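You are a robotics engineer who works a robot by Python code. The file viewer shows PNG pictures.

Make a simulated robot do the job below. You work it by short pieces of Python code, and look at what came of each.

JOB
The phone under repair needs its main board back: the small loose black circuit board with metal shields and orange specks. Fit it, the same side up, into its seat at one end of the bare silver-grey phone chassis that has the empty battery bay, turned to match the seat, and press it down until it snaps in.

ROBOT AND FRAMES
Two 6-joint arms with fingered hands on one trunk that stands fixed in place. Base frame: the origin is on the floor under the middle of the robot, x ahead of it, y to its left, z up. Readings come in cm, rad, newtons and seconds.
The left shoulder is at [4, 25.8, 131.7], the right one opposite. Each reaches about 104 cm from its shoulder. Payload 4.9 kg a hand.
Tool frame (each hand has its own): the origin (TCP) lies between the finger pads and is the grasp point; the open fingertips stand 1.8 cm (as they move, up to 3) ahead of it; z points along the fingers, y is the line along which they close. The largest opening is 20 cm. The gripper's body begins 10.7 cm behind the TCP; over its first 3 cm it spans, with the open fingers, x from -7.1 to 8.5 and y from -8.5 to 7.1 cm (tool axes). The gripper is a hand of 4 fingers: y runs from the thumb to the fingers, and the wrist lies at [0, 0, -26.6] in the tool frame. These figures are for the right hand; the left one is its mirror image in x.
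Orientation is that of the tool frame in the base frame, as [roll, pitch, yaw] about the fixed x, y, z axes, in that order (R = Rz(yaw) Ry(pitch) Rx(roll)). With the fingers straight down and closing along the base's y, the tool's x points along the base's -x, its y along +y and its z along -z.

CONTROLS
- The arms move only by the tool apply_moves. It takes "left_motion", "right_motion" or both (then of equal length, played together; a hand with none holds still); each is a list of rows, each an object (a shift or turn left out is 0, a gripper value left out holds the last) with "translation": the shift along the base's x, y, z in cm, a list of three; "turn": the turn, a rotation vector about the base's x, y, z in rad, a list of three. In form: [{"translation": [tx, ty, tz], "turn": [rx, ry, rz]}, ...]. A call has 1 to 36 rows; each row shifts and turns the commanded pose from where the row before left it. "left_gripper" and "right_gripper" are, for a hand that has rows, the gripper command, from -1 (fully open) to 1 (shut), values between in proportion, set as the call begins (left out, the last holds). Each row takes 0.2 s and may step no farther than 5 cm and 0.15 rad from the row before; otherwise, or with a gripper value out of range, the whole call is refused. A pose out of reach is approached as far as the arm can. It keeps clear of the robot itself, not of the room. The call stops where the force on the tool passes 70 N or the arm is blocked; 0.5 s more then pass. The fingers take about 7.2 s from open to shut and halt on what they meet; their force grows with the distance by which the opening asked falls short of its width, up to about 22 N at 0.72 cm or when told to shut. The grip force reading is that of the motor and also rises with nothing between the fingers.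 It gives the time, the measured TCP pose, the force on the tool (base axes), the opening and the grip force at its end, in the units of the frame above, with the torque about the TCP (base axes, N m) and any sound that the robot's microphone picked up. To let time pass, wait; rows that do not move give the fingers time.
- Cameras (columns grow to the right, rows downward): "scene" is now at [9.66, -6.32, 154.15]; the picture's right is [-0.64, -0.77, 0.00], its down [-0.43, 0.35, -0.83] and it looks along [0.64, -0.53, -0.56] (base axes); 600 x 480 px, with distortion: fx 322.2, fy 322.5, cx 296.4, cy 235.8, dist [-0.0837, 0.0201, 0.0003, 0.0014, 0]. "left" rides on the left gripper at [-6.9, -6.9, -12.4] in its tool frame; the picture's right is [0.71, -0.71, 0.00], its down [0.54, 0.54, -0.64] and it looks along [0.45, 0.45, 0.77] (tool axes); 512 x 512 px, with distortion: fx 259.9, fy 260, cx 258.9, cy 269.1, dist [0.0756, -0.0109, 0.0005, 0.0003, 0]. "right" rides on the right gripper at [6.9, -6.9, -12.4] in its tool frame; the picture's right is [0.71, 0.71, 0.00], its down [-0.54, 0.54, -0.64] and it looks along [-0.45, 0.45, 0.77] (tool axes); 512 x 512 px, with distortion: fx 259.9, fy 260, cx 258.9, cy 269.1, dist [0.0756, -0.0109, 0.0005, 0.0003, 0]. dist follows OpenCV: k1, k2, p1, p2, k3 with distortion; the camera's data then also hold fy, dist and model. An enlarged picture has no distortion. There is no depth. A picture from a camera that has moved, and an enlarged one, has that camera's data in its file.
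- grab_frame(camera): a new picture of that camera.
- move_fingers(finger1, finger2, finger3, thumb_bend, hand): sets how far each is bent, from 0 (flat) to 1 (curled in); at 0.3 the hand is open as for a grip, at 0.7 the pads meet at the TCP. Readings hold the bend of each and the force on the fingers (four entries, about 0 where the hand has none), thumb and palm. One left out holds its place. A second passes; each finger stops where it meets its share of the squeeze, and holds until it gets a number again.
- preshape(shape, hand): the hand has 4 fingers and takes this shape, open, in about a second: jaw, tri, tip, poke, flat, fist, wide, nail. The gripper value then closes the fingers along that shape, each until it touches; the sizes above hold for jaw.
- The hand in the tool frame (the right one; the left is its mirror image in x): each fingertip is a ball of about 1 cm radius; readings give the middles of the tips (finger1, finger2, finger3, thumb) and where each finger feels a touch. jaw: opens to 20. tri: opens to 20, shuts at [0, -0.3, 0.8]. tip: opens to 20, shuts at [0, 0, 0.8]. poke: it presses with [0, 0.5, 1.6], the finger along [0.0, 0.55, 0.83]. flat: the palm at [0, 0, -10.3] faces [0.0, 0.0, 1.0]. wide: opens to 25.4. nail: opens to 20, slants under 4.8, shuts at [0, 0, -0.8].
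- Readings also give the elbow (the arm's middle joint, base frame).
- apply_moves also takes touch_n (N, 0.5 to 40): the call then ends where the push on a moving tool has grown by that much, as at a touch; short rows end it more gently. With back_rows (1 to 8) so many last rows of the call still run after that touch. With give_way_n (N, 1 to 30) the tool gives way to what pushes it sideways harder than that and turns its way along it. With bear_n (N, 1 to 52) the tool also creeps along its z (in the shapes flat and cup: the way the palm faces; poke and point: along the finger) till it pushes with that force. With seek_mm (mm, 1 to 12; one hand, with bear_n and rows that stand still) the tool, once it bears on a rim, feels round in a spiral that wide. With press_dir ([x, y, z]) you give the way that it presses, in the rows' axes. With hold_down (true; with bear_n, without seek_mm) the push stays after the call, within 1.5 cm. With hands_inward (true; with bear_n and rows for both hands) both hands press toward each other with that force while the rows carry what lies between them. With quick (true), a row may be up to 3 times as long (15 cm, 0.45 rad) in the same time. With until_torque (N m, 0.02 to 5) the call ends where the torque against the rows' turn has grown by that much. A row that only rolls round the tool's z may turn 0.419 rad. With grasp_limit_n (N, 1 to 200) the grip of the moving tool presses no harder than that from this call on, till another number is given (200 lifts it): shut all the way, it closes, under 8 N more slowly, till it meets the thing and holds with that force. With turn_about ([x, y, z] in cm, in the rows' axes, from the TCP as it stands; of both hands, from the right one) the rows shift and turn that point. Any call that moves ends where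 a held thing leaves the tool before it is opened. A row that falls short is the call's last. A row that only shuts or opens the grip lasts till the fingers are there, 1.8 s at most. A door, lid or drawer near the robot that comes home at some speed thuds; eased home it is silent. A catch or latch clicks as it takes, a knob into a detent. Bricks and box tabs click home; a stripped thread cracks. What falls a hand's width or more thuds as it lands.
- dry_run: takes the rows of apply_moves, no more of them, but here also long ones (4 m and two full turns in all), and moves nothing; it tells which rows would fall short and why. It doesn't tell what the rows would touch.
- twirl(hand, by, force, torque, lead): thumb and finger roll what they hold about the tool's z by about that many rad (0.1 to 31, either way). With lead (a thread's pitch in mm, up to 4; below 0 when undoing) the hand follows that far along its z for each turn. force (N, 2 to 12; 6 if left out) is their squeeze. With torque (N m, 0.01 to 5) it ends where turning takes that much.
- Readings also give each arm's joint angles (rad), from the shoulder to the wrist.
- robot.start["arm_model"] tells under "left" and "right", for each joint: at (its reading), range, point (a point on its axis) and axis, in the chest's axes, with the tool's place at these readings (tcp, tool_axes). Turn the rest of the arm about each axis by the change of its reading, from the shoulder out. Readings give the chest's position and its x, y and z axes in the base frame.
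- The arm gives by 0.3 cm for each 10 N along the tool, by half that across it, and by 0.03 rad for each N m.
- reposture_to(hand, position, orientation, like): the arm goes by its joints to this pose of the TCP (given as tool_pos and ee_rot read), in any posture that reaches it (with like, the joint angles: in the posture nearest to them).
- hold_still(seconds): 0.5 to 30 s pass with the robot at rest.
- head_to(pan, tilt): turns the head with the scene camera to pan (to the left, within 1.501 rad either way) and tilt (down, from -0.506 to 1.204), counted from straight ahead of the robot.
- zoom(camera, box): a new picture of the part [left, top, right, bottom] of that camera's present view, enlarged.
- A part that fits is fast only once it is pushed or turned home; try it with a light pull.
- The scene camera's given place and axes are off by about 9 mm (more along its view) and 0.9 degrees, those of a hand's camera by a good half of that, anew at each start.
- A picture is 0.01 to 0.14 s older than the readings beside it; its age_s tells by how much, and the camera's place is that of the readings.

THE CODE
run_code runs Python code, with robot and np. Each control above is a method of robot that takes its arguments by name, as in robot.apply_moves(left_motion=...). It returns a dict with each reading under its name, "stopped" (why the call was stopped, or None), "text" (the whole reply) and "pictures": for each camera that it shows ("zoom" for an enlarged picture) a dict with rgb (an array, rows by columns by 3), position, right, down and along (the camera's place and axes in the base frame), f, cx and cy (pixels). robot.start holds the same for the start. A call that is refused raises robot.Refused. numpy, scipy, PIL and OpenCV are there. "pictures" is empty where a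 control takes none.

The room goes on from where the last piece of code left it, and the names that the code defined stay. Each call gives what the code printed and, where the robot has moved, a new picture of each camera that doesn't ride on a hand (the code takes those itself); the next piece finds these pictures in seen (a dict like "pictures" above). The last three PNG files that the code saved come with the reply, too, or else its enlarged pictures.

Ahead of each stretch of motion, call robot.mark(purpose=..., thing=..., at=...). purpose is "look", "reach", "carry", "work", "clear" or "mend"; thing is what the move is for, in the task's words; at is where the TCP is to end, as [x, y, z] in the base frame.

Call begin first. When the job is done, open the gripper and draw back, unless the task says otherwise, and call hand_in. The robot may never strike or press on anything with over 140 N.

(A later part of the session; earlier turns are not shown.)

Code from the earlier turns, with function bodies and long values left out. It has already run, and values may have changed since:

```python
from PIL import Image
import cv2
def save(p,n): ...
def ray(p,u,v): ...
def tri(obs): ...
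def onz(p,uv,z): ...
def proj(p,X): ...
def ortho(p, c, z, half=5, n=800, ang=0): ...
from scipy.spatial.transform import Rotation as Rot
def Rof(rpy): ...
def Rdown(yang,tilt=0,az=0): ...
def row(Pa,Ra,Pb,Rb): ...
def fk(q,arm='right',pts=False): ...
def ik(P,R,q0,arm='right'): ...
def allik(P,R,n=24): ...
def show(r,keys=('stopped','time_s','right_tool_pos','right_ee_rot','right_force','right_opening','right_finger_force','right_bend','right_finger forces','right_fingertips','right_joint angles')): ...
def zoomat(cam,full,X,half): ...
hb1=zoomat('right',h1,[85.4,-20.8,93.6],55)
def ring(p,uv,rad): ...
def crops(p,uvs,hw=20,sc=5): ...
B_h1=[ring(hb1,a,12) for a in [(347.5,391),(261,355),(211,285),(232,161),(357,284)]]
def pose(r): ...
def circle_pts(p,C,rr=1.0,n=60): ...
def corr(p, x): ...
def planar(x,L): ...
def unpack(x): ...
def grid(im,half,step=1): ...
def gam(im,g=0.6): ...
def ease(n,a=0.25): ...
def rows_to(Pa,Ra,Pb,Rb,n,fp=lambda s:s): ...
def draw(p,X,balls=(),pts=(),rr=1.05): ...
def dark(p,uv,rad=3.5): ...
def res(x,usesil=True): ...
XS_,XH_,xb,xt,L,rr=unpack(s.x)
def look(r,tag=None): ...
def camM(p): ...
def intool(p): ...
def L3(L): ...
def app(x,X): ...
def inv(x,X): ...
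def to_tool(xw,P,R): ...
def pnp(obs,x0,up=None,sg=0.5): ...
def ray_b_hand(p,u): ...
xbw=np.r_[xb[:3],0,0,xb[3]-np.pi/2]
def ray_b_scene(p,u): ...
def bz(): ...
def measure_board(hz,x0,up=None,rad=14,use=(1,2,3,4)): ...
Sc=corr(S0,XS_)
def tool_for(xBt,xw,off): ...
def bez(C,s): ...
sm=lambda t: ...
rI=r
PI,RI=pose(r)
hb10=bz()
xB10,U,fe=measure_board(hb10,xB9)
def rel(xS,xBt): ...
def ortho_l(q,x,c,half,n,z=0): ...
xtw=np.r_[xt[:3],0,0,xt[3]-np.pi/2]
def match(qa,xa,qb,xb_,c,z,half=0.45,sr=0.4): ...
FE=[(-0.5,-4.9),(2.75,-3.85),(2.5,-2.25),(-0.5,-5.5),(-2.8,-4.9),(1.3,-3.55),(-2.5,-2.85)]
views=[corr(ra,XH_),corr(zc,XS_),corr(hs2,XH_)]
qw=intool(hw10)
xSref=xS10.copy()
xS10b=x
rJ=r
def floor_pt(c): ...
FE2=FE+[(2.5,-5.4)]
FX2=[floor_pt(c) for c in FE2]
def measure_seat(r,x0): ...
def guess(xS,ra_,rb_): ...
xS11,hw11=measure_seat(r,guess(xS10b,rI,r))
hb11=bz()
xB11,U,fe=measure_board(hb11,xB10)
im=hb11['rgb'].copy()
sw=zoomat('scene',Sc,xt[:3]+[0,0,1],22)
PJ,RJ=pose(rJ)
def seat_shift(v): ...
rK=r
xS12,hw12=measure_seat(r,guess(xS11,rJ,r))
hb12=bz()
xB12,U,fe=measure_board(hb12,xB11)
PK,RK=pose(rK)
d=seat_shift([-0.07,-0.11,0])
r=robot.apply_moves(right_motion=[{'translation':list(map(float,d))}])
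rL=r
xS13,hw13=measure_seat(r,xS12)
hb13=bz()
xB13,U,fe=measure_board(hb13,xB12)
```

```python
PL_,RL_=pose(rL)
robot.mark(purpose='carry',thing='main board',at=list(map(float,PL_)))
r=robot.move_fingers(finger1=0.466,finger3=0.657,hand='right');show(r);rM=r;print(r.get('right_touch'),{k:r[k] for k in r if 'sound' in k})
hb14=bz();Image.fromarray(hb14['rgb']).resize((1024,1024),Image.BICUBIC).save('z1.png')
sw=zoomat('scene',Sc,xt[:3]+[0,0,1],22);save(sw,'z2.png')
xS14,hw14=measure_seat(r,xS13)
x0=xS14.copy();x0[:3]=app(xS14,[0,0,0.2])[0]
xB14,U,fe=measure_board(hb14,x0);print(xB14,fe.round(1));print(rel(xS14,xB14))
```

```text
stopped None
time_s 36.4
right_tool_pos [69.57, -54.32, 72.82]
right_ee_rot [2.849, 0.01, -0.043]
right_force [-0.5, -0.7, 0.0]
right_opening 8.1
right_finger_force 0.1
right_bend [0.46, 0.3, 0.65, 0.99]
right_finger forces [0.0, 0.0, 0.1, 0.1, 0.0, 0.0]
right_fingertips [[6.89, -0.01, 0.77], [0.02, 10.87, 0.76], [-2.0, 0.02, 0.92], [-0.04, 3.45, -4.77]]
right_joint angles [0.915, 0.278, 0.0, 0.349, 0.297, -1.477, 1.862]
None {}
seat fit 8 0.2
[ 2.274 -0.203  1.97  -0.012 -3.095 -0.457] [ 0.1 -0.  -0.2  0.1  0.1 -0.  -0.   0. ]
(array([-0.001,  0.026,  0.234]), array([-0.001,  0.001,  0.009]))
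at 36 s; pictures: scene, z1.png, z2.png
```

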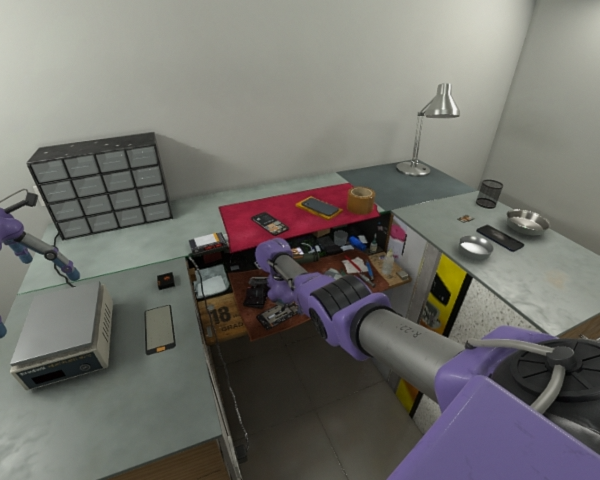

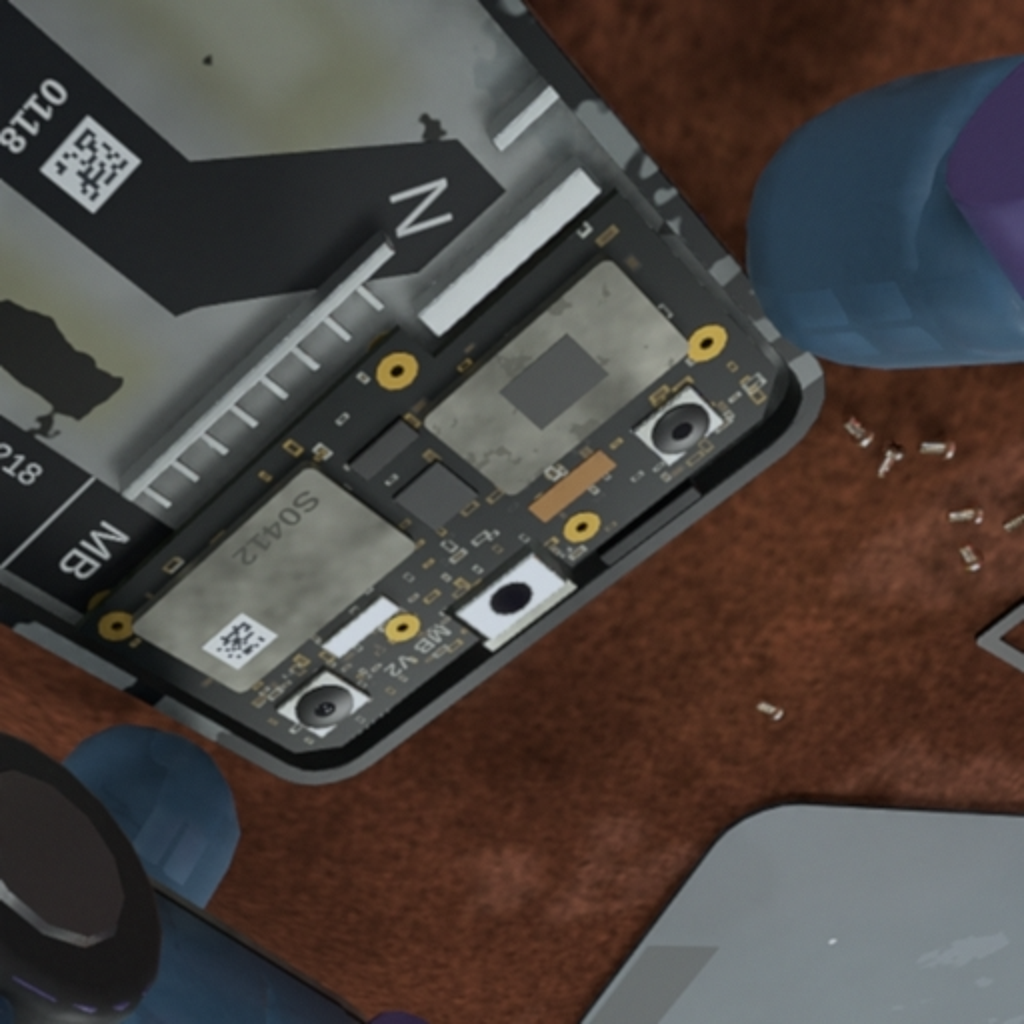

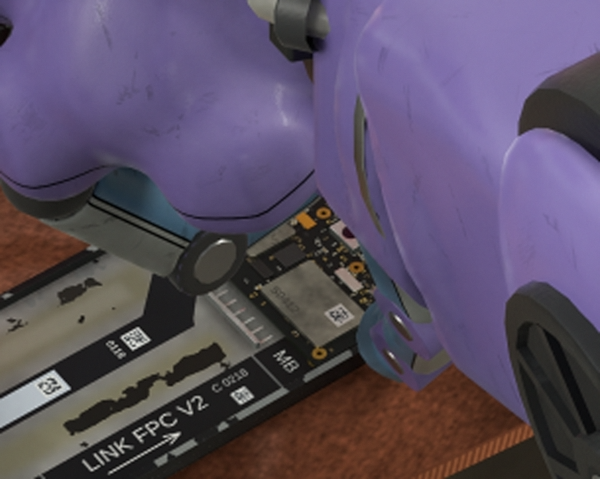

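```python
PM,RM=pose(rM)
t=inv(xS14,[1.92,0,0.85]);print(t)
d=seat_shift([0,-0.1-t[1],0.6])
robot.mark(purpose='reach',thing='main board',at=list(map(float,PM+d)))
r=robot.apply_moves(right_motion=[{'translation':list(map(float,d*k))} for k in (0.5,0.5)],grasp_limit_n=200)
r=robot.move_fingers(finger1=0.662,finger3=0.60,hand='right');show(r);rN=r
hb15=bz();Image.fromarray(hb15['rgb']).resize((1024,1024),Image.BICUBIC).save('z1.png')
xS15,hw15=measure_seat(r,guess(xS14,rM,r));print(inv(xS15,[r['right_fingertips'][i] for i in (0,2)]))
```

```text
[ 0.341 -0.104  1.369]
stopped None
time_s 38.6
right_tool_pos [69.69, -54.21, 73.31]
right_ee_rot [2.849, 0.009, -0.043]
right_force [0.9, -0.1, 0.0]
right_opening 7.37
right_finger_force 0.1
right_bend [0.52, 0.3, 0.6, 1.0]
right_finger forces [1.0, 0.0, 0.0, 0.0, 0.0, 0.0]
right_fingertips [[5.16, 0.06, 1.38], [0.02, 10.87, 0.76], [-3.45, 0.02, 0.81], [-0.01, 3.47, -4.92]]
right_joint angles [0.887, 0.281, 0.0, 0.415, 0.325, -1.524, 1.876]
seat fit 8 0.4
[[-3.231  0.068  1.48 ]
 [ 5.376  0.121  2.1  ]]
at 40 s; pictures: scene, z1.png
```

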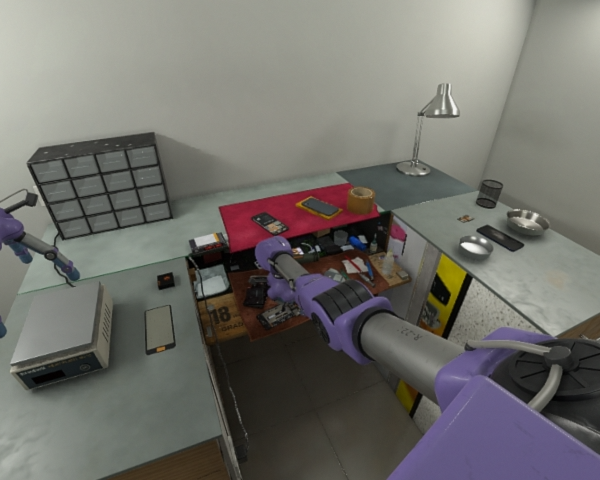

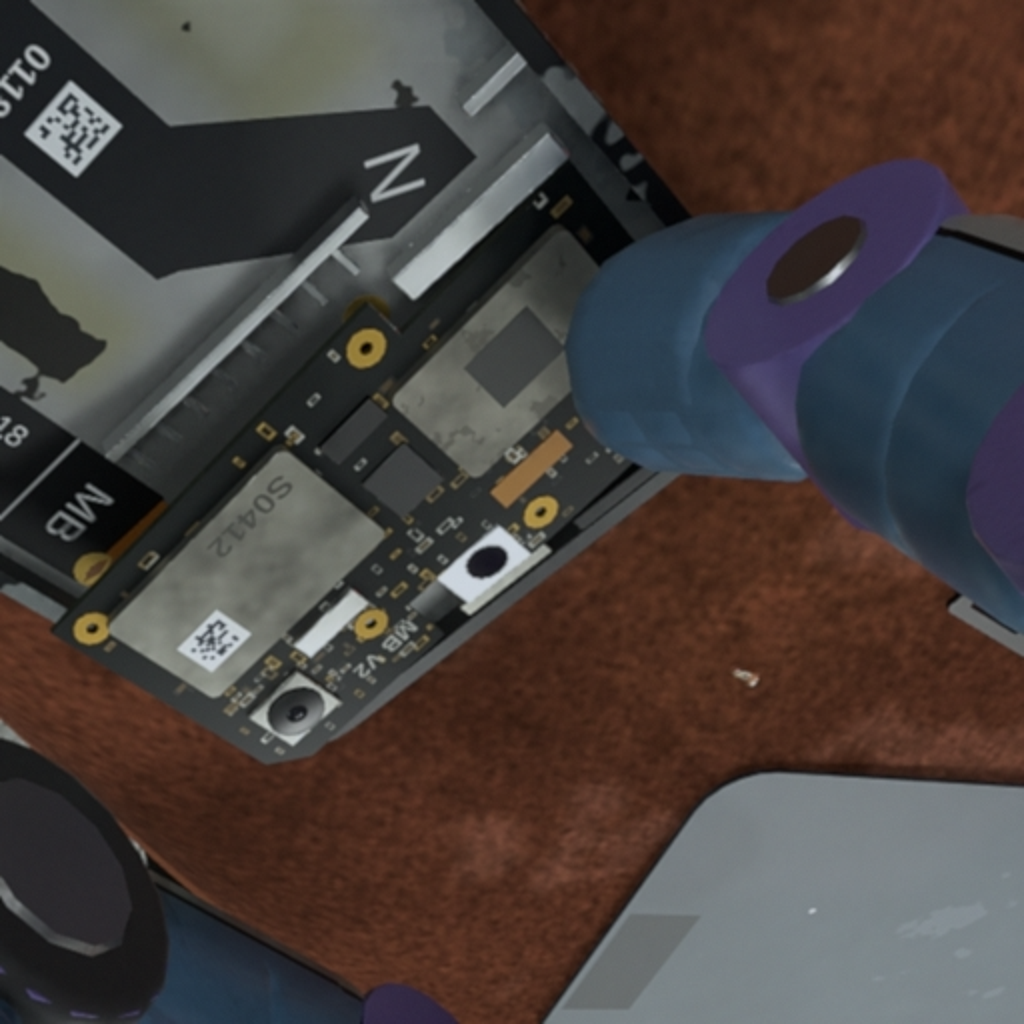

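```python
print(rN.get('right_touch'));print(inv(xS15,rN['right_touch'][0]))
hb15=bz();q=intool(hb15)
U=[ring(hb15,np.array(a)/2,12) for a in [(541,512),(371,623),(91,628),(365,348)]]
xB15,fe,sd=pnp([(q,L[i],u) for i,u in zip((1,2,3,4),U)],xB14);print(fe.round(1),rel(xS15,xB15))
OUT=np.array([[-3.27,-1.36],[-3.27,1.56],[-2.87,1.96],[-0.5,1.96],[-0.5,1.26],[0.79,1.26],[0.79,1.96],[2.87,1.96],[3.27,1.56],[3.27,-1.85],[-1.2,-1.85],[-1.2,-1.36]])
print(inv(xS15,app(xB15,OUT)))
PN,RN=pose(rN)
for x,rr_ in ((xS10b,rI),(xS14,rM),(xS15,rN)):
    P,R=pose(rr_);vv=R.apply(Rot.from_rotvec(x[3:]).apply([0,1,0]));print(P+R.apply(x[:3]),np.arctan2(vv[1],vv[0]))
sw=zoomat('scene',Sc,xt[:3]+[0,0,1],22);save(sw,'z2.png')
Image.fromarray(gam(hb15['rgb'],.7)).resize((1024,1024),Image.BICUBIC).save('z1.png')
```

```text
[[5.31, -0.55, 2.64], None, None, None]
[-3.36  -0.155  0.096]
[ 15.6 -16.2 -27.5  20.8  13.8  -5.9  -2.6   1.8] (array([-0.073,  0.173,  0.145]), array([ 0.122, -0.287,  0.071]))
[[-3.084 -1.344 -0.941]
 [-3.337  1.547 -0.621]
 [-2.989  1.964 -0.463]
 [-0.721  2.088  0.216]
 [-0.661  1.395  0.14 ]
 [ 0.573  1.462  0.509]
 [ 0.513  2.155  0.586]
 [ 2.502  2.263  1.182]
 [ 2.92   1.888  1.253]
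 [ 3.215 -1.489  0.88 ]
 [-1.061 -1.721 -0.401]
 [-1.103 -1.236 -0.348]]
[ 71.84  -54.716  70.506] -1.6147303575050407
[ 71.807 -54.765  70.618] -1.6133555015165764
[ 71.598 -54.582  70.476] -1.6435153447376114
at 40 s; pictures: z2.png, z1.png
```

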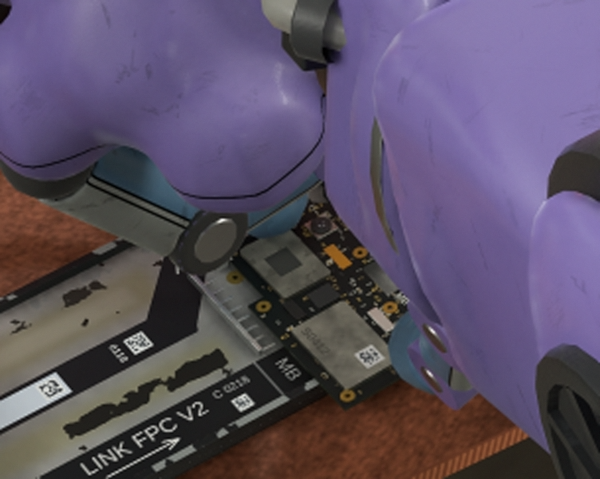

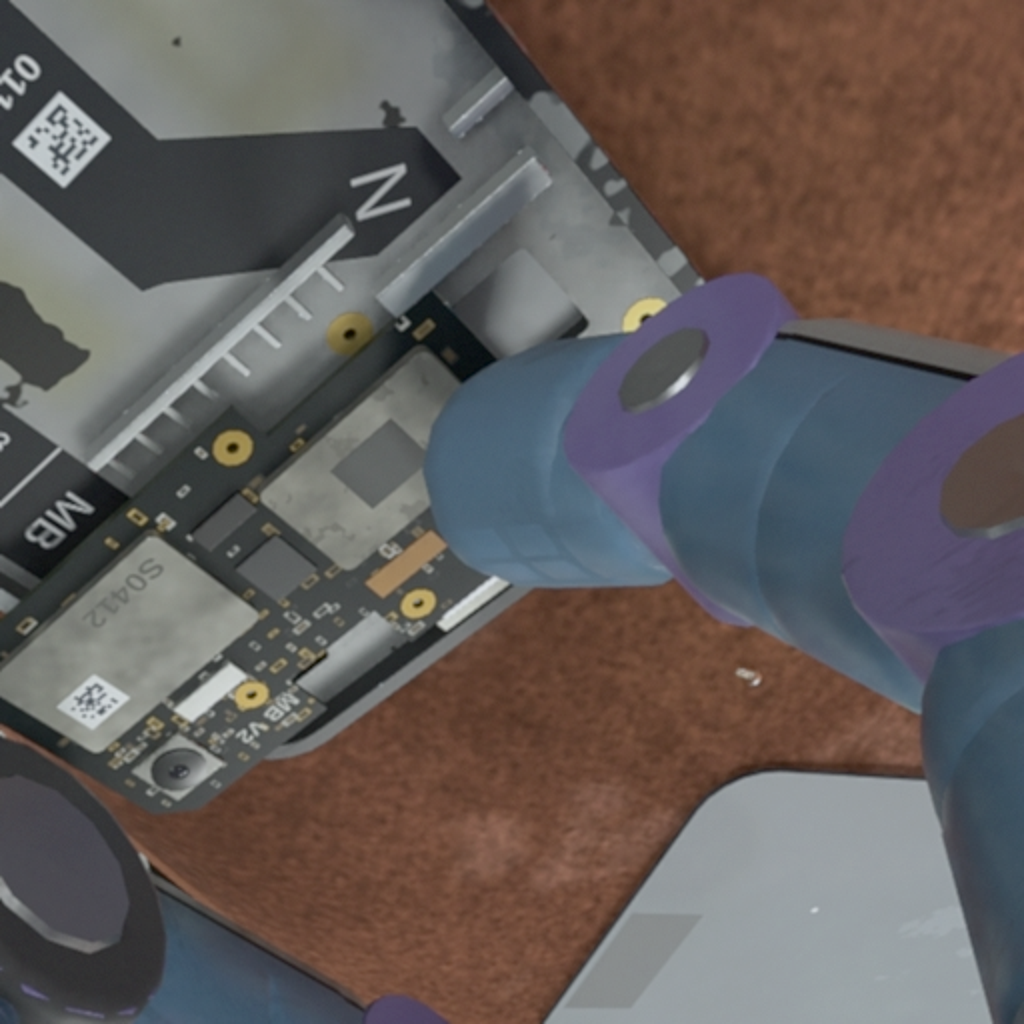

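```python
robot.mark(purpose='mend',thing='main board',at=list(map(float,PN)))
r=robot.move_fingers(finger1=0.575,hand='right');show(r);rO=r;print(r.get('right_touch'))
h16=robot.grab_frame(camera='right')['pictures']['right'];save(h16,'z3.png')
hb16=robot.zoom(camera='right',box=[170,110,350,290])['pictures']['zoom'];Image.fromarray(gam(hb16['rgb'],.7)).resize((1024,1024),Image.BICUBIC).save('z1.png')
sw16=zoomat('scene',Sc,xt[:3]+[0,0,1],28);save(sw16,'z2.png')
```

```text
stopped None
time_s 40.9
right_tool_pos [69.67, -54.21, 73.32]
right_ee_rot [2.849, 0.01, -0.043]
right_force [-0.4, 0.3, -0.7]
right_opening 6.38
right_finger_force 0.1
right_bend [0.57, 0.3, 0.6, 1.0]
right_finger forces [0.0, 0.1, 0.1, 0.0, 0.1, 0.1]
right_fingertips [[4.23, 0.0, 0.73], [0.02, 10.87, 0.76], [-3.45, 0.02, 0.81], [-0.06, 3.56, -4.83]]
right_joint angles [0.89, 0.281, 0.0, 0.41, 0.323, -1.524, 1.874]
None
at 41 s; pictures: scene, z3.png, z1.png, z2.png
```

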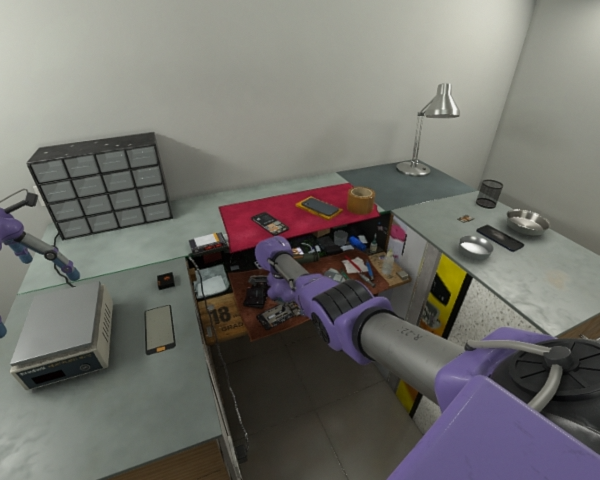

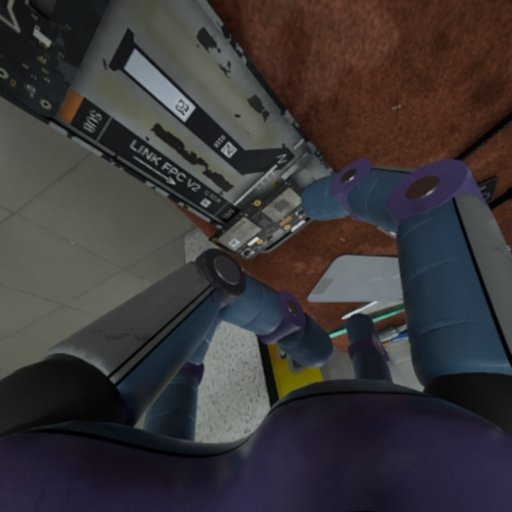

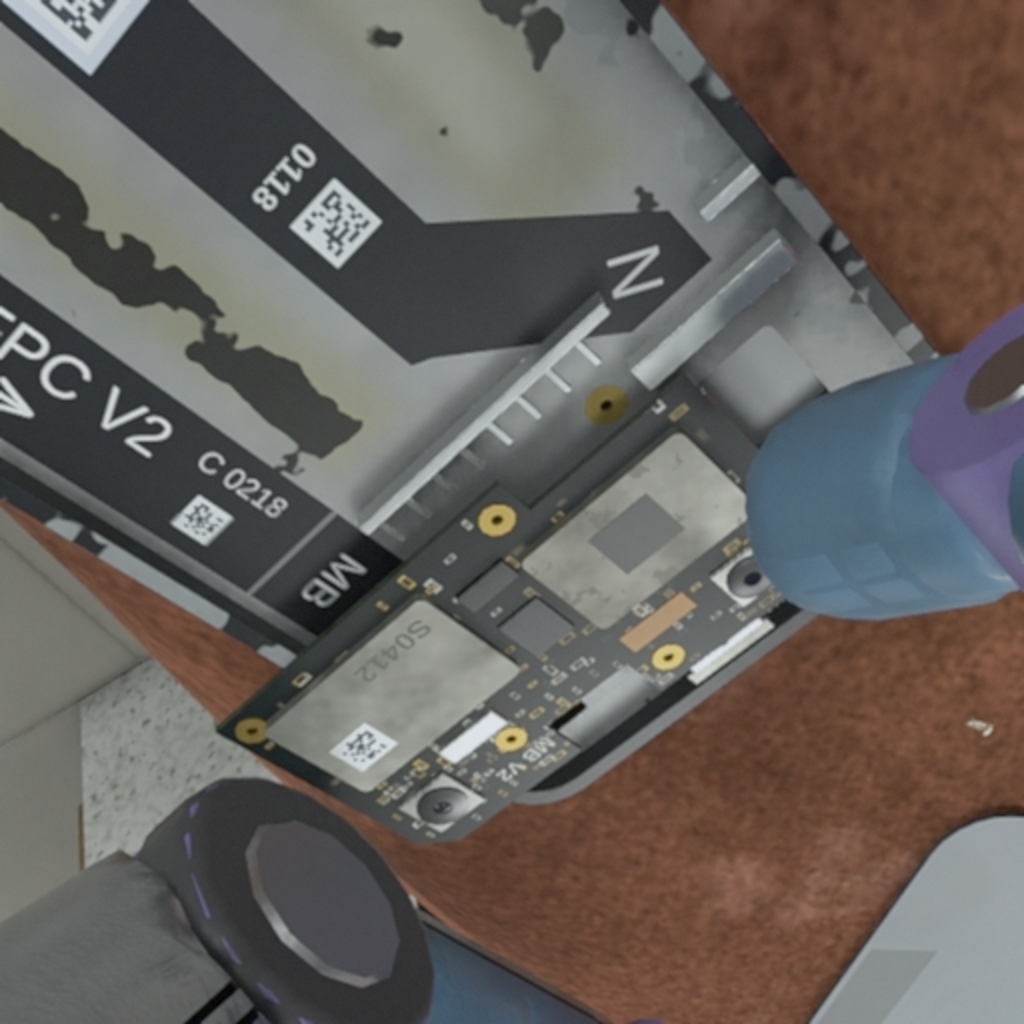

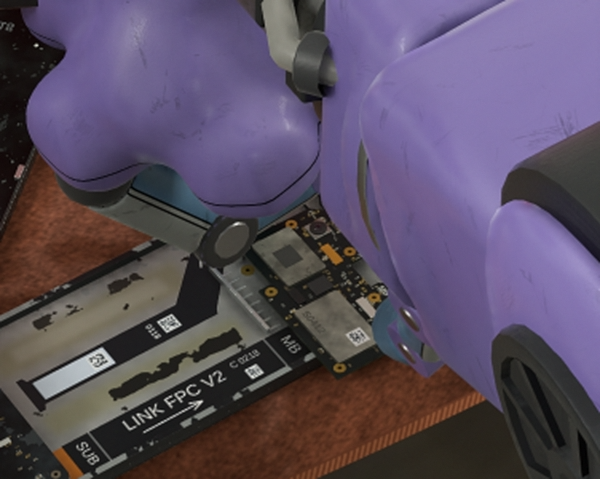

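```python
PO,RO=pose(rO)
xS16,hw16=measure_seat(rO,xS15);q=intool(hb16)
U=[ring(hb16,np.array(a)/2,12) for a in [(668,658),(510,739),(251,731),(497,520)]]
xB16,fe,sd=pnp([(q,L[i],u) for i,u in zip((1,2,3,4),U)],xB14);print(fe.round(1),rel(xS16,xB16))
print(inv(xS16,app(xB16,OUT)))
def world(x,r):
    P,R=pose(r);vv=R.apply(Rot.from_rotvec(x[3:]).apply([0,1,0]));return np.r_[P+R.apply(x[:3]),np.arctan2(vv[1],vv[0])]
print(world(xS16,rO));print(inv(xS16,[rO['right_fingertips'][i] for i in (0,2)]))
Image.fromarray(grid(gam(ortho_l(q,xS16,[1,0],5,1000,z=0.3)),5)).save('z1.png')
Image.fromarray(grid(gam(ortho_l(intool(hb14),xS14,[0,0],5,1000,z=0.25)),5)[150:850]).save('z2.png')
# heights of the fixed parts in the seat
for c,z in [((0.15,1.6),0.3),((-1.35,-1.6),0.2),((3.5,-0.7),0.3)]:
    qa=intool(hb14);ms=[match(qa,xS14,vq,xtw,c,z,half=0.25,sr=0.3) for vq in views]
    X,er=tri([(vq,m[0]) for vq,m in zip(views,ms)]);print(c,inv(xtw,X),np.round(er,3),[round(m[1],2) for m in ms])
```

```text
seat fit 8 0.2
[ 0.1  0.  -0.2 -0.   0.1  0.  -0.  -0. ] (array([ 1.549, -0.135,  0.412]), array([-0.001,  0.001, -0.011]))
[[-1.736 -1.46   0.416]
 [-1.704  1.46   0.415]
 [-1.299  1.856  0.414]
 [ 1.071  1.83   0.412]
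 [ 1.063  1.13   0.412]
 [ 2.353  1.116  0.411]
 [ 2.36   1.816  0.41 ]
 [ 4.44   1.793  0.408]
 [ 4.836  1.389  0.408]
 [ 4.799 -2.021  0.41 ]
 [ 0.329 -1.972  0.414]
 [ 0.334 -1.482  0.414]]
[ 71.573 -54.595  70.477  -1.643]
[[-2.303 -0.16   2.1  ]
 [ 5.373  0.104  2.111]]
(0.15, 1.6) [0.148 1.59  0.311] [0.003 0.012 0.013] [0.98, 0.97, 0.64]
(-1.35, -1.6) [-1.366 -1.587  0.199] [0.018 0.024 0.036] [0.79, 0.8, 0.77]
(3.5, -0.7) [ 3.516 -0.727  0.301] [0.005 0.002 0.003] [0.24, 0.23, 0.37]
at 41 s; pictures: z1.png, z2.png
```

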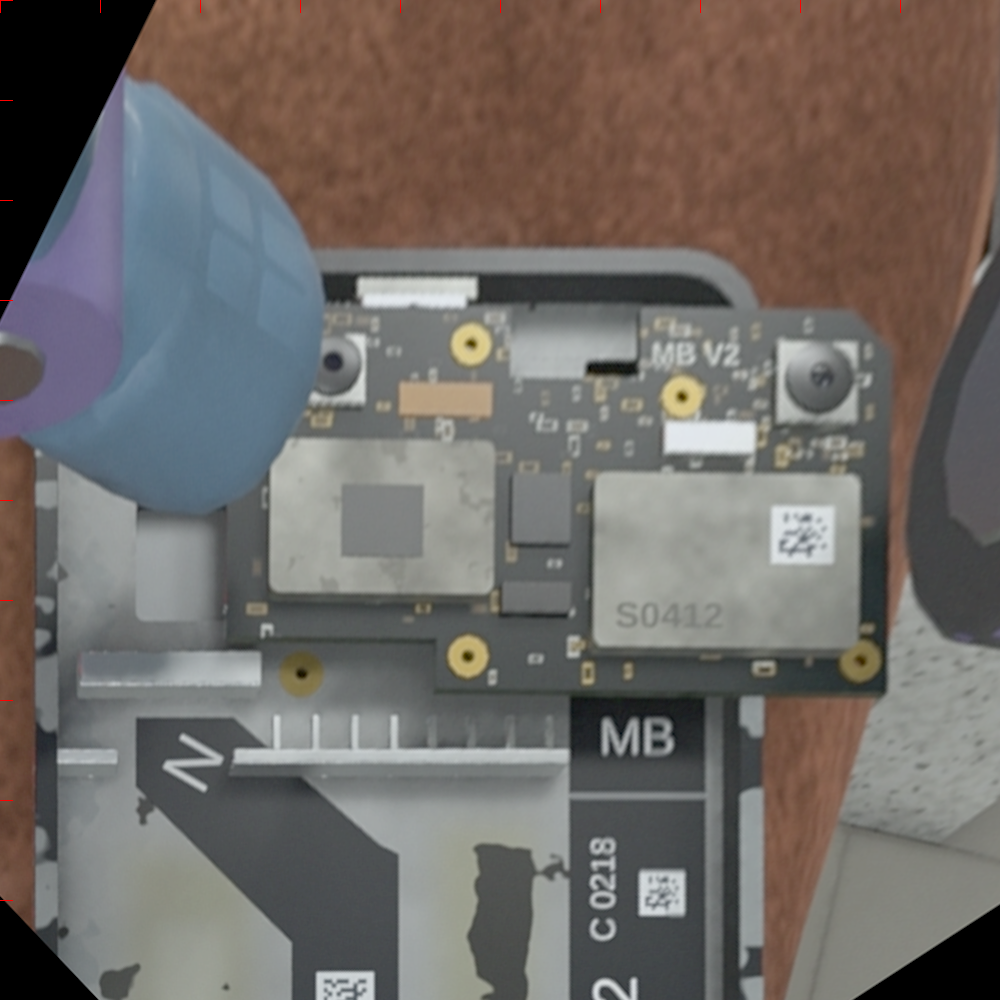

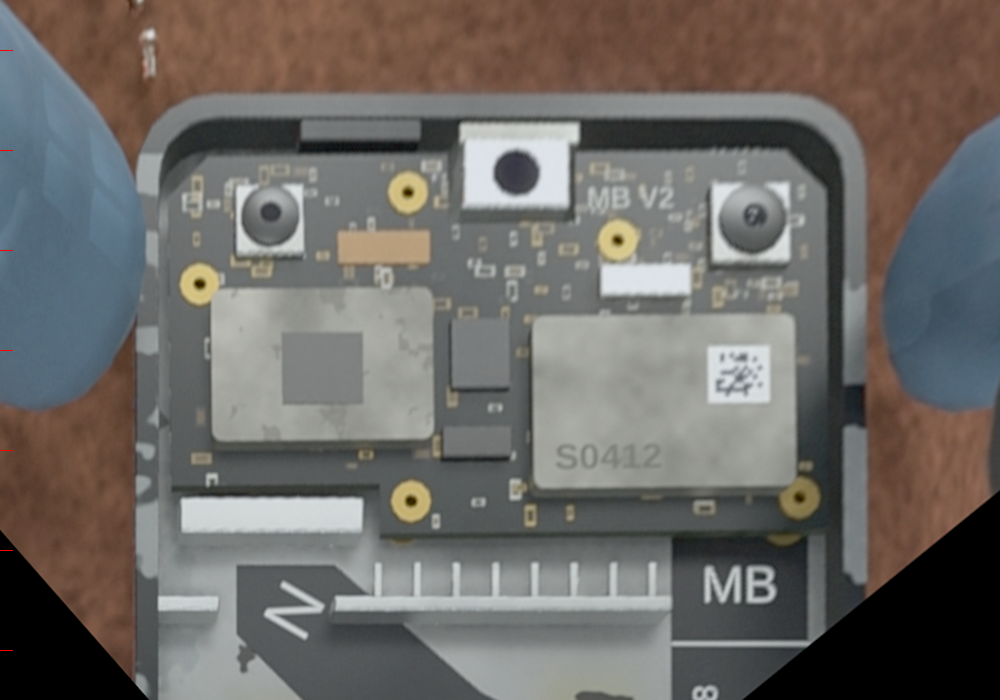

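```python
xt0=xt.copy();xt=world(xS16,rO)
c=inv(xS16,rO['right_fingertips'][0]);D=np.array([3.25,0.11,2.15])-c
robot.mark(purpose='mend',thing='main board',at=list(map(float,PO+seat_shift(D+[0,0,-0.25]))))
fr=[0.02,0.13,0.25,0.27,0.22,0.09,0.02];dz=[0.35,0.25,0.05,0,-0.1,-0.25,-0.3]
r=robot.apply_moves(right_motion=[{'translation':list(map(float,seat_shift(D*a+[0,0,b])))} for a,b in zip(fr,dz)]);show(r);rP=r;print(r.get('right_touch'))
def view(r,xS,name='z1.png',half=95):
    h=robot.grab_frame(camera='right')['pictures']['right']
    z=zoomat('right',intool(h),app(xS,[0.3,-0.3,0.3])[0],half);Image.fromarray(gam(z['rgb'],.7)).resize((1024,1024),Image.BICUBIC).save(name);return z
xS17,hw17=measure_seat(r,guess(xS16,rO,r));hb17=view(r,xS17);print(inv(xS17,r['right_fingertips'][0]),world(xS17,r))
sw=zoomat('scene',Sc,xt[:3]+[0,0,1],28);save(sw,'z2.png')
```

```text
stopped None
time_s 42.8
right_tool_pos [64.01, -54.21, 73.36]
right_ee_rot [2.847, 0.01, -0.043]
right_force [0.1, 0.6, -0.1]
right_opening 6.39
right_finger_force 0.1
right_bend [0.57, 0.3, 0.6, 0.99]
right_finger forces [0.1, 0.1, 0.0, 0.0, 0.0, 0.0]
right_fingertips [[4.23, 0.0, 0.73], [0.02, 10.87, 0.76], [-3.45, 0.02, 0.81], [-0.03, 3.36, -4.85]]
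right_joint angles [0.574, 0.33, 0.0, 0.923, 0.546, -1.801, 1.998]
None
seat fit 7 0.9
[3.351 0.236 2.11 ] [ 71.582 -54.612  70.513  -1.643]
at 43 s; pictures: scene, z1.png, z2.png
```

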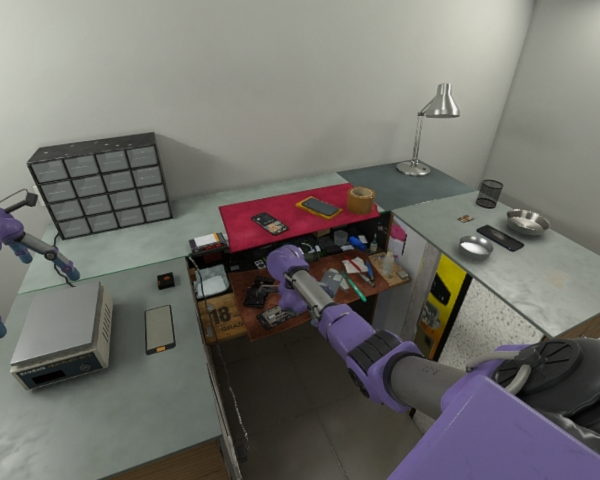

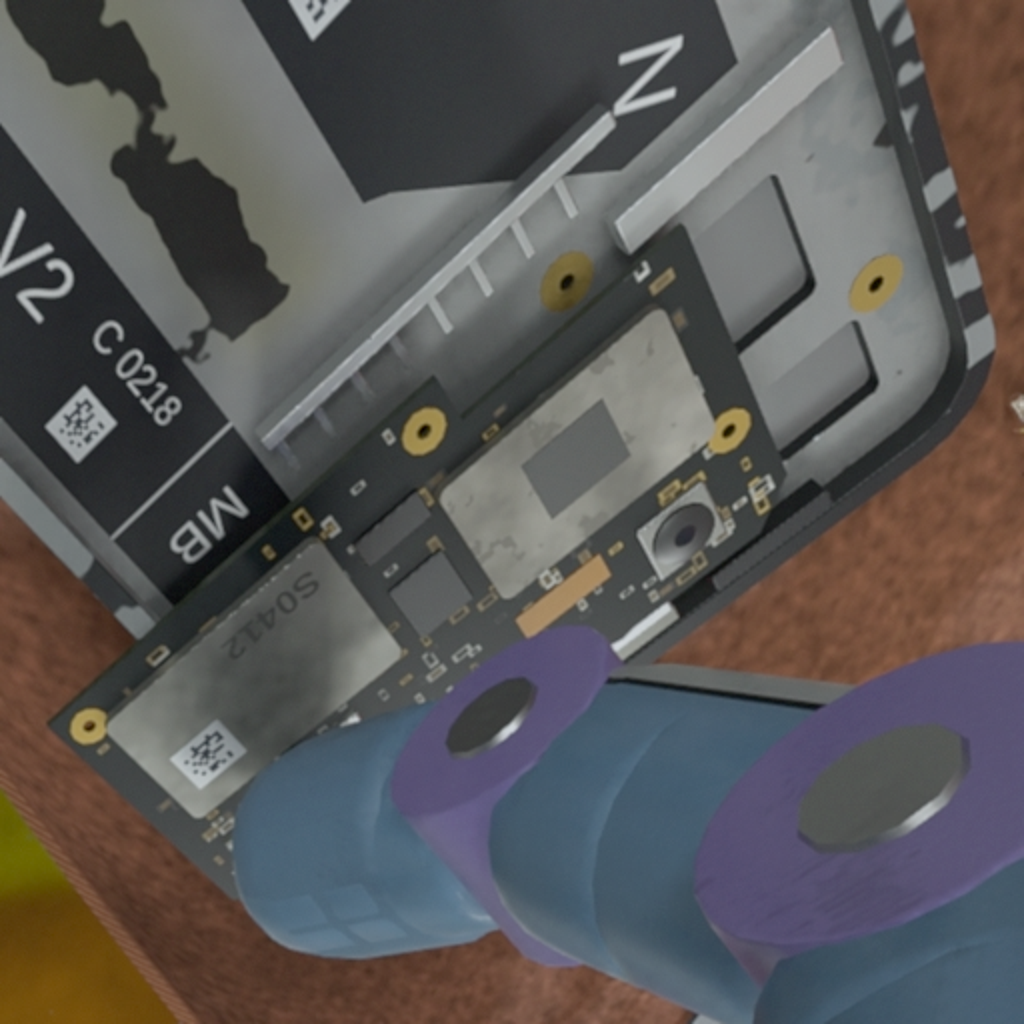

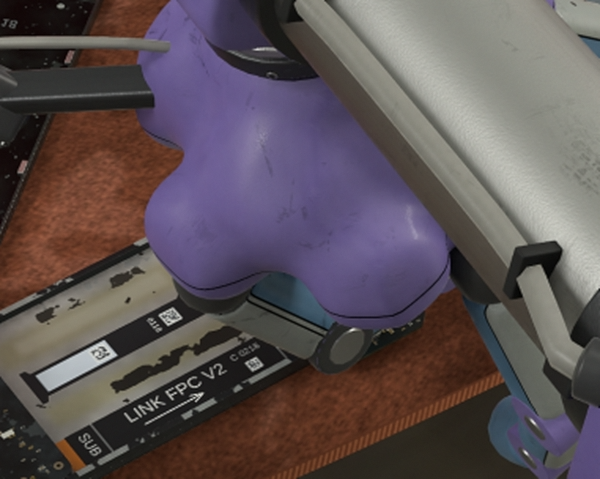

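```python
PP,RP=pose(rP)
rows=[seat_shift([-0.1,-0.08,-0.06])]*2+[np.array([0,0,-0.06])]*9
r=robot.apply_moves(right_motion=[{'translation':list(map(float,a))} for a in rows],touch_n=1.0);show(r);rQ=r;print(r.get('right_touch'))
def compose(xS,t,w): return np.r_[app(xS,t)[0],(Rot.from_rotvec(xS[3:])*Rot.from_rotvec(w)).as_rotvec()]
qref=intool(hb10)
BF=[(-3.0,0.68),(-0.9,-1.52),(2.99,-1.52),(-2.9,-1.15),(0.25,-1.55),(2.05,-1.58),(-0.9,1.57),(1.19,1.08)]
def state(r,xS0,t0,w0,use=(0,3,4),name='z1.png'):
    xS,_=measure_seat(r,xS0);z=view(r,xS,name);q=intool(z);x0=compose(xS,t0,w0)
    obs=[]
    for i in use:
        u,mx=match(qref,xB10,q,x0,L[i],0,half=0.3,sr=0.9)
        u2=ring(z,u,0.27*q['f']/np.linalg.norm(app(x0,L[i])[0]-q['position'])*1.2);obs.append((q,L[i],u2));print('ring',i,round(mx,2),(u2-u).round(1),end='; ')
    x,fe,sd=pnp(obs,x0);t,w=rel(xS,x)
    print('\nboard',t,w,'fit',fe.round(1),'seat',world(xS,r),'tip',inv(xS,r['right_fingertips'][0]))
    if r.get('right_touch') and r['right_touch'][0]: print('touch',inv(xS,r['right_touch'][0]))
    return xS,t,w
t16,w16=rel(xS16,xB16)
xS18,t18,w18=state(r,guess(xS17,rP,r),t16,w16)
```

```text
stopped stopped in row 6 (right hand): the force on the tool changed by as much as was asked; the commanded pose now lies on the row's line, as far along as the tool got
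time_s 44.4
right_tool_pos [64.3, -54.12, 73.22]
right_ee_rot [2.849, 0.01, -0.043]
right_force [-0.2, 0.0, 0.0]
right_opening 6.35
right_finger_force 0.2
right_bend [0.57, 0.3, 0.6, 0.99]
right_finger forces [0.3, 0.1, 0.1, 0.0, 0.0, 0.1]
right_fingertips [[4.32, -0.03, 0.79], [0.02, 10.87, 0.76], [-3.45, 0.02, 0.81], [0.03, 3.46, -4.78]]
right_joint angles [0.585, 0.325, 0.0, 0.901, 0.532, -1.787, 1.993]
None
seat fit 7 1.3
ring 0 0.94 [ 0.3 -0.2]; ring 3 0.95 [0.1 0.1]; ring 4 0.98 [-0.   0.2]; 
board [ 1.55  -0.136  0.407] [-0.002  0.002 -0.011] fit [ 0. -0.  0. -0.  0. -0.] seat [ 71.568 -54.714  70.599  -1.642] tip [2.974 0.    1.815]
at 44 s; pictures: scene, z1.png
```

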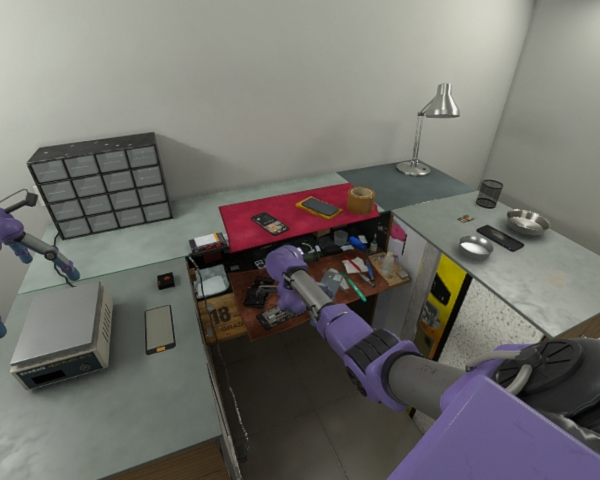

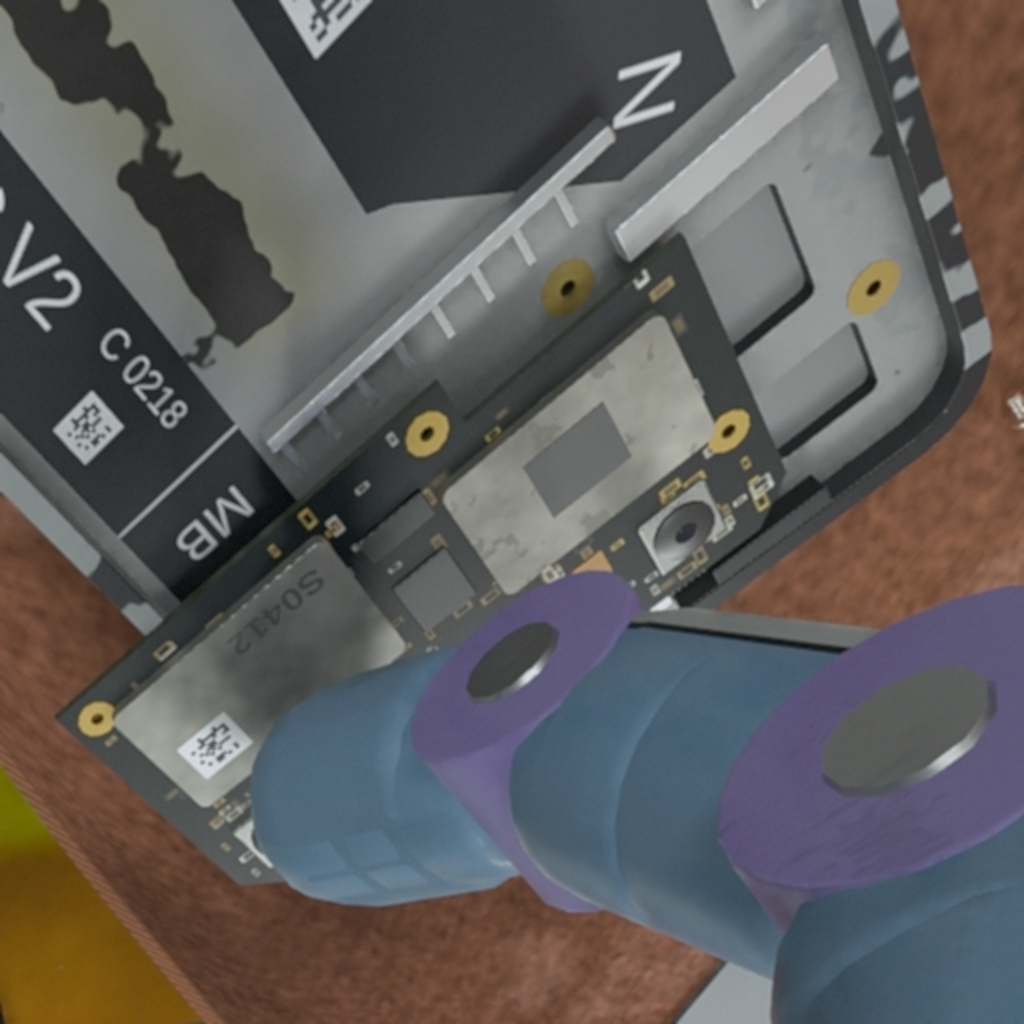

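```python
PQ,RQ=pose(rQ)
robot.mark(purpose='mend',thing='main board',at=list(map(float,PQ+seat_shift([-1.55,0.135,-0.07]))))
rows=[np.array([0,0,-0.07])]+[seat_shift([-0.14,0.027,0])]*5
r=robot.apply_moves(right_motion=[{'translation':list(map(float,a))} for a in rows]);show(r);rR=r;print(r.get('right_touch'))
xS19,t19,w19=state(r,guess(xS18,rQ,r),t18+[-0.4,0.08,0],w18)
```

```text
stopped None
time_s 46.1
right_tool_pos [64.9, -54.17, 73.12]
right_ee_rot [2.847, 0.01, -0.043]
right_force [0.4, 0.5, 0.0]
right_opening 6.45
right_finger_force 0.4
right_bend [0.57, 0.3, 0.6, 0.98]
right_finger forces [0.3, 0.0, 0.0, 0.0, 0.0, 0.0]
right_fingertips [[4.39, 0.09, 0.65], [0.02, 10.87, 0.76], [-3.45, 0.02, 0.81], [0.01, 3.46, -4.84]]
right_joint angles [0.618, 0.319, 0.0, 0.85, 0.51, -1.759, 1.976]
[[4.14, -0.53, 1.87], None, None, None]
seat fit 6 1.0
ring 0 0.96 [ 0.1 -0.2]; ring 3 0.96 [0.  0.2]; ring 4 0.91 [0.  0.2]; 
board [ 1.554 -0.133  0.404] [-0.002 -0.001 -0.014] fit [-0. -0.  0. -0.  0. -0.] seat [ 71.471 -54.612  70.552  -1.639] tip [2.194 0.169 1.931]
touch [ 2.465 -0.062  0.586]
at 46 s; pictures: scene, z1.png
```

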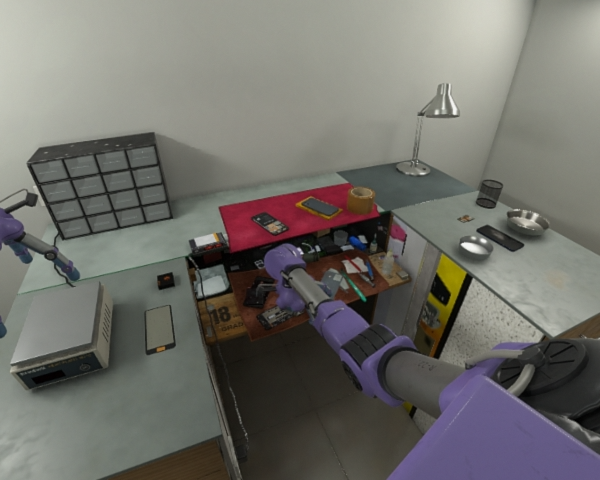

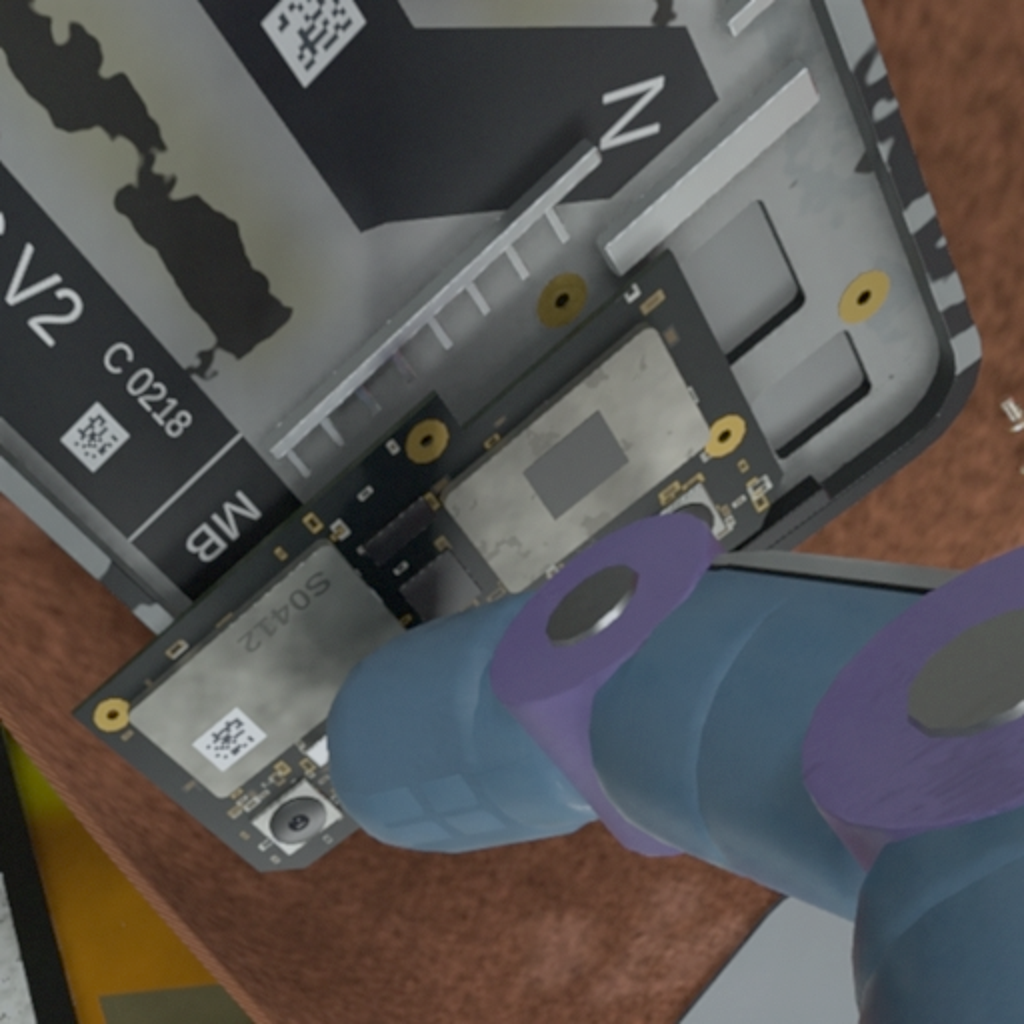

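```python
NC=np.array([4.14,-0.53,1.87])
for x in (xS17,xS18,xS19): print(inv(x,NC))
# shield height from two views of the board
qb1=corr(hb1,XH_);xb1,fe,_=pnp([(qb1,a,u) for a,u in zip(L,B_h1)],xbw,np.array([0,0,1.]))
for c in [(2.3,-0.3),(1.0,-1.1),(-1.83,-0.2)]:
    u,mx=match(qb1,xb1,qref,xB10,c,0,half=0.42,sr=0.3)
    rs=[]
    for qq,xx,uu in ((qb1,xb1,proj(qb1,app(xb1,c)[0])),(qref,xB10,u)):
        o,dd=ray(qq,*uu);o2=inv(xx,o);rs.append((o2,inv(xx,o+dd)-o2))
    A=sum(np.eye(3)-np.outer(dd,dd) for o,dd in rs);b=sum((np.eye(3)-np.outer(dd,dd))@o for o,dd in rs);print(np.linalg.solve(A,b),round(mx,2))
# finger deflection now against unloaded
z=view(rR,xS19);xf=np.r_[4.3,0,0.8,0,0,0]
for c in [(-0.9,0.3),(0.3,-1.2),(0.6,1.0)]:
    u,mx=match(intool(hb17),xf,intool(z),xf,c,0,half=0.4,sr=0.3);o,dd=ray(intool(z),*u);print((o+dd*(0.8-o[2])/dd[2])[:2]-xf[:2]-c,round(mx,2))
a=ortho_l(intool(hb17),xf,[0.5,0.5],2.5,600);b=ortho_l(intool(z),xf,[0.5,0.5],2.5,600);Image.fromarray(gam(np.hstack([a,b]))).save('z1.png')
```

```text
[3.46  0.062 0.867]
[ 3.172 -0.16   0.638]
[ 2.465 -0.062  0.586]
[ 2.332 -0.363  0.112] 0.99
[ 1.037 -1.158  0.108] 0.99
[-1.777 -0.267  0.109] 0.97
[0.153 0.11 ] 0.92
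[-0.097 -0.144] 0.61
[0.208 0.064] 0.98
at 46 s; pictures: z1.png
```

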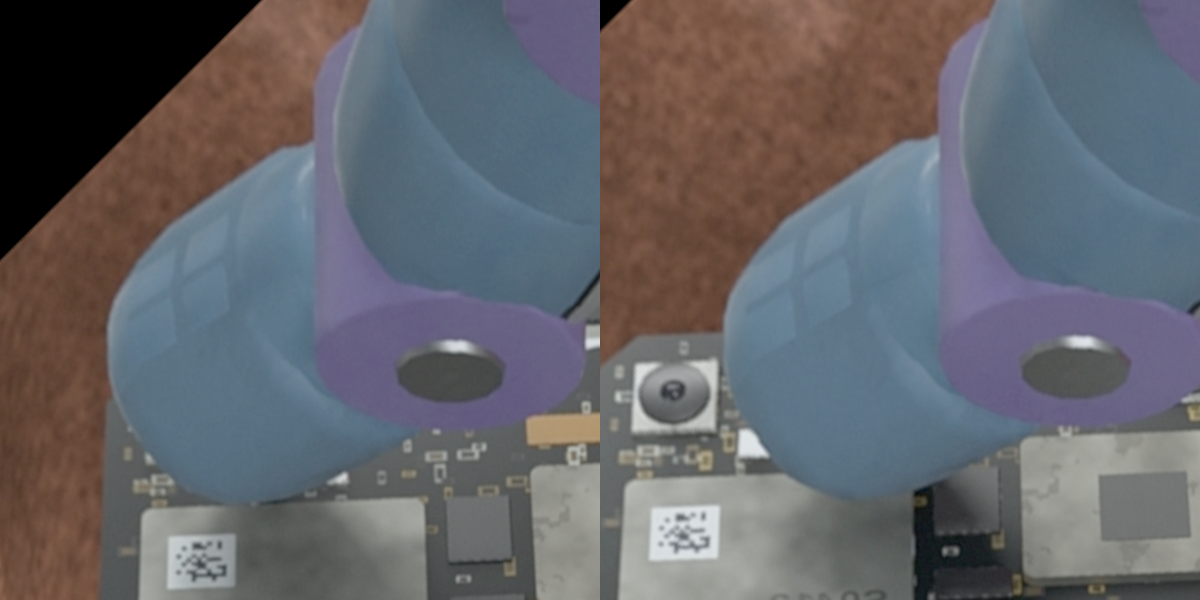

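```python
PR,RR=pose(rR)
def nc_rows(xS,wps):
    c=inv(xS,NC);out=[]
    for wpt in wps:
        wpt=np.array(wpt,float);out.append({'translation':list(map(float,seat_shift(wpt-c)))});c=wpt
    return out
robot.mark(purpose='mend',thing='main board',at=list(map(float,PR+seat_shift(np.array([3.35,-0.27,0.52])-inv(xS19,NC)))))
wps=[(2.47,-0.06,0.9),(2.9,-0.12,1.1),(3.9,-0.27,1.15),(5.0,-0.42,1.05),(5.55,-0.47,0.75),(5.6,-0.47,0.45),(5.45,-0.46,0.40)]
wps+=[(u,-0.40-(u-4.85)*0.087,0.40+(5.3-u)*0.07) for u in np.linspace(5.3,4.45,6)]
r=robot.apply_moves(right_motion=nc_rows(xS19,wps));show(r);rS=r;print(r.get('right_touch'))
xS20,t20,w20=state(r,guess(xS19,rR,r),t19+[-0.4,0.04,0],w19);print('NC',inv(xS20,NC))
```

```text
stopped None
time_s 49.2
right_tool_pos [63.03, -53.73, 73.07]
right_ee_rot [2.849, 0.01, -0.043]
right_force [0.3, -0.3, 0.0]
right_opening 6.35
right_finger_force 0.1
right_bend [0.57, 0.3, 0.6, 1.0]
right_finger forces [0.0, 0.0, 0.0, 0.0, 0.0, 0.0]
right_fingertips [[4.2, 0.05, 0.77], [0.02, 10.87, 0.76], [-3.45, 0.02, 0.81], [-0.04, 3.43, -4.79]]
right_joint angles [0.539, 0.33, 0.0, 0.969, 0.562, -1.82, 2.016]
None
seat fit 6 1.9
ring 0 0.91 [ 0.8 -0.7]; ring 3 0.85 [-0.   0.4]; ring 4 0.98 [0.  0.1]; 
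board [ 1.049 -0.102  0.439] [ 0.002  0.001 -0.005] fit [ 0.  0.  0.  0. -0. -0.] seat [ 71.443 -54.6    70.542  -1.642] tip [ 4.255 -0.117  1.762]
NC [ 4.334 -0.353  0.542]
at 49 s; pictures: scene, z1.png
```

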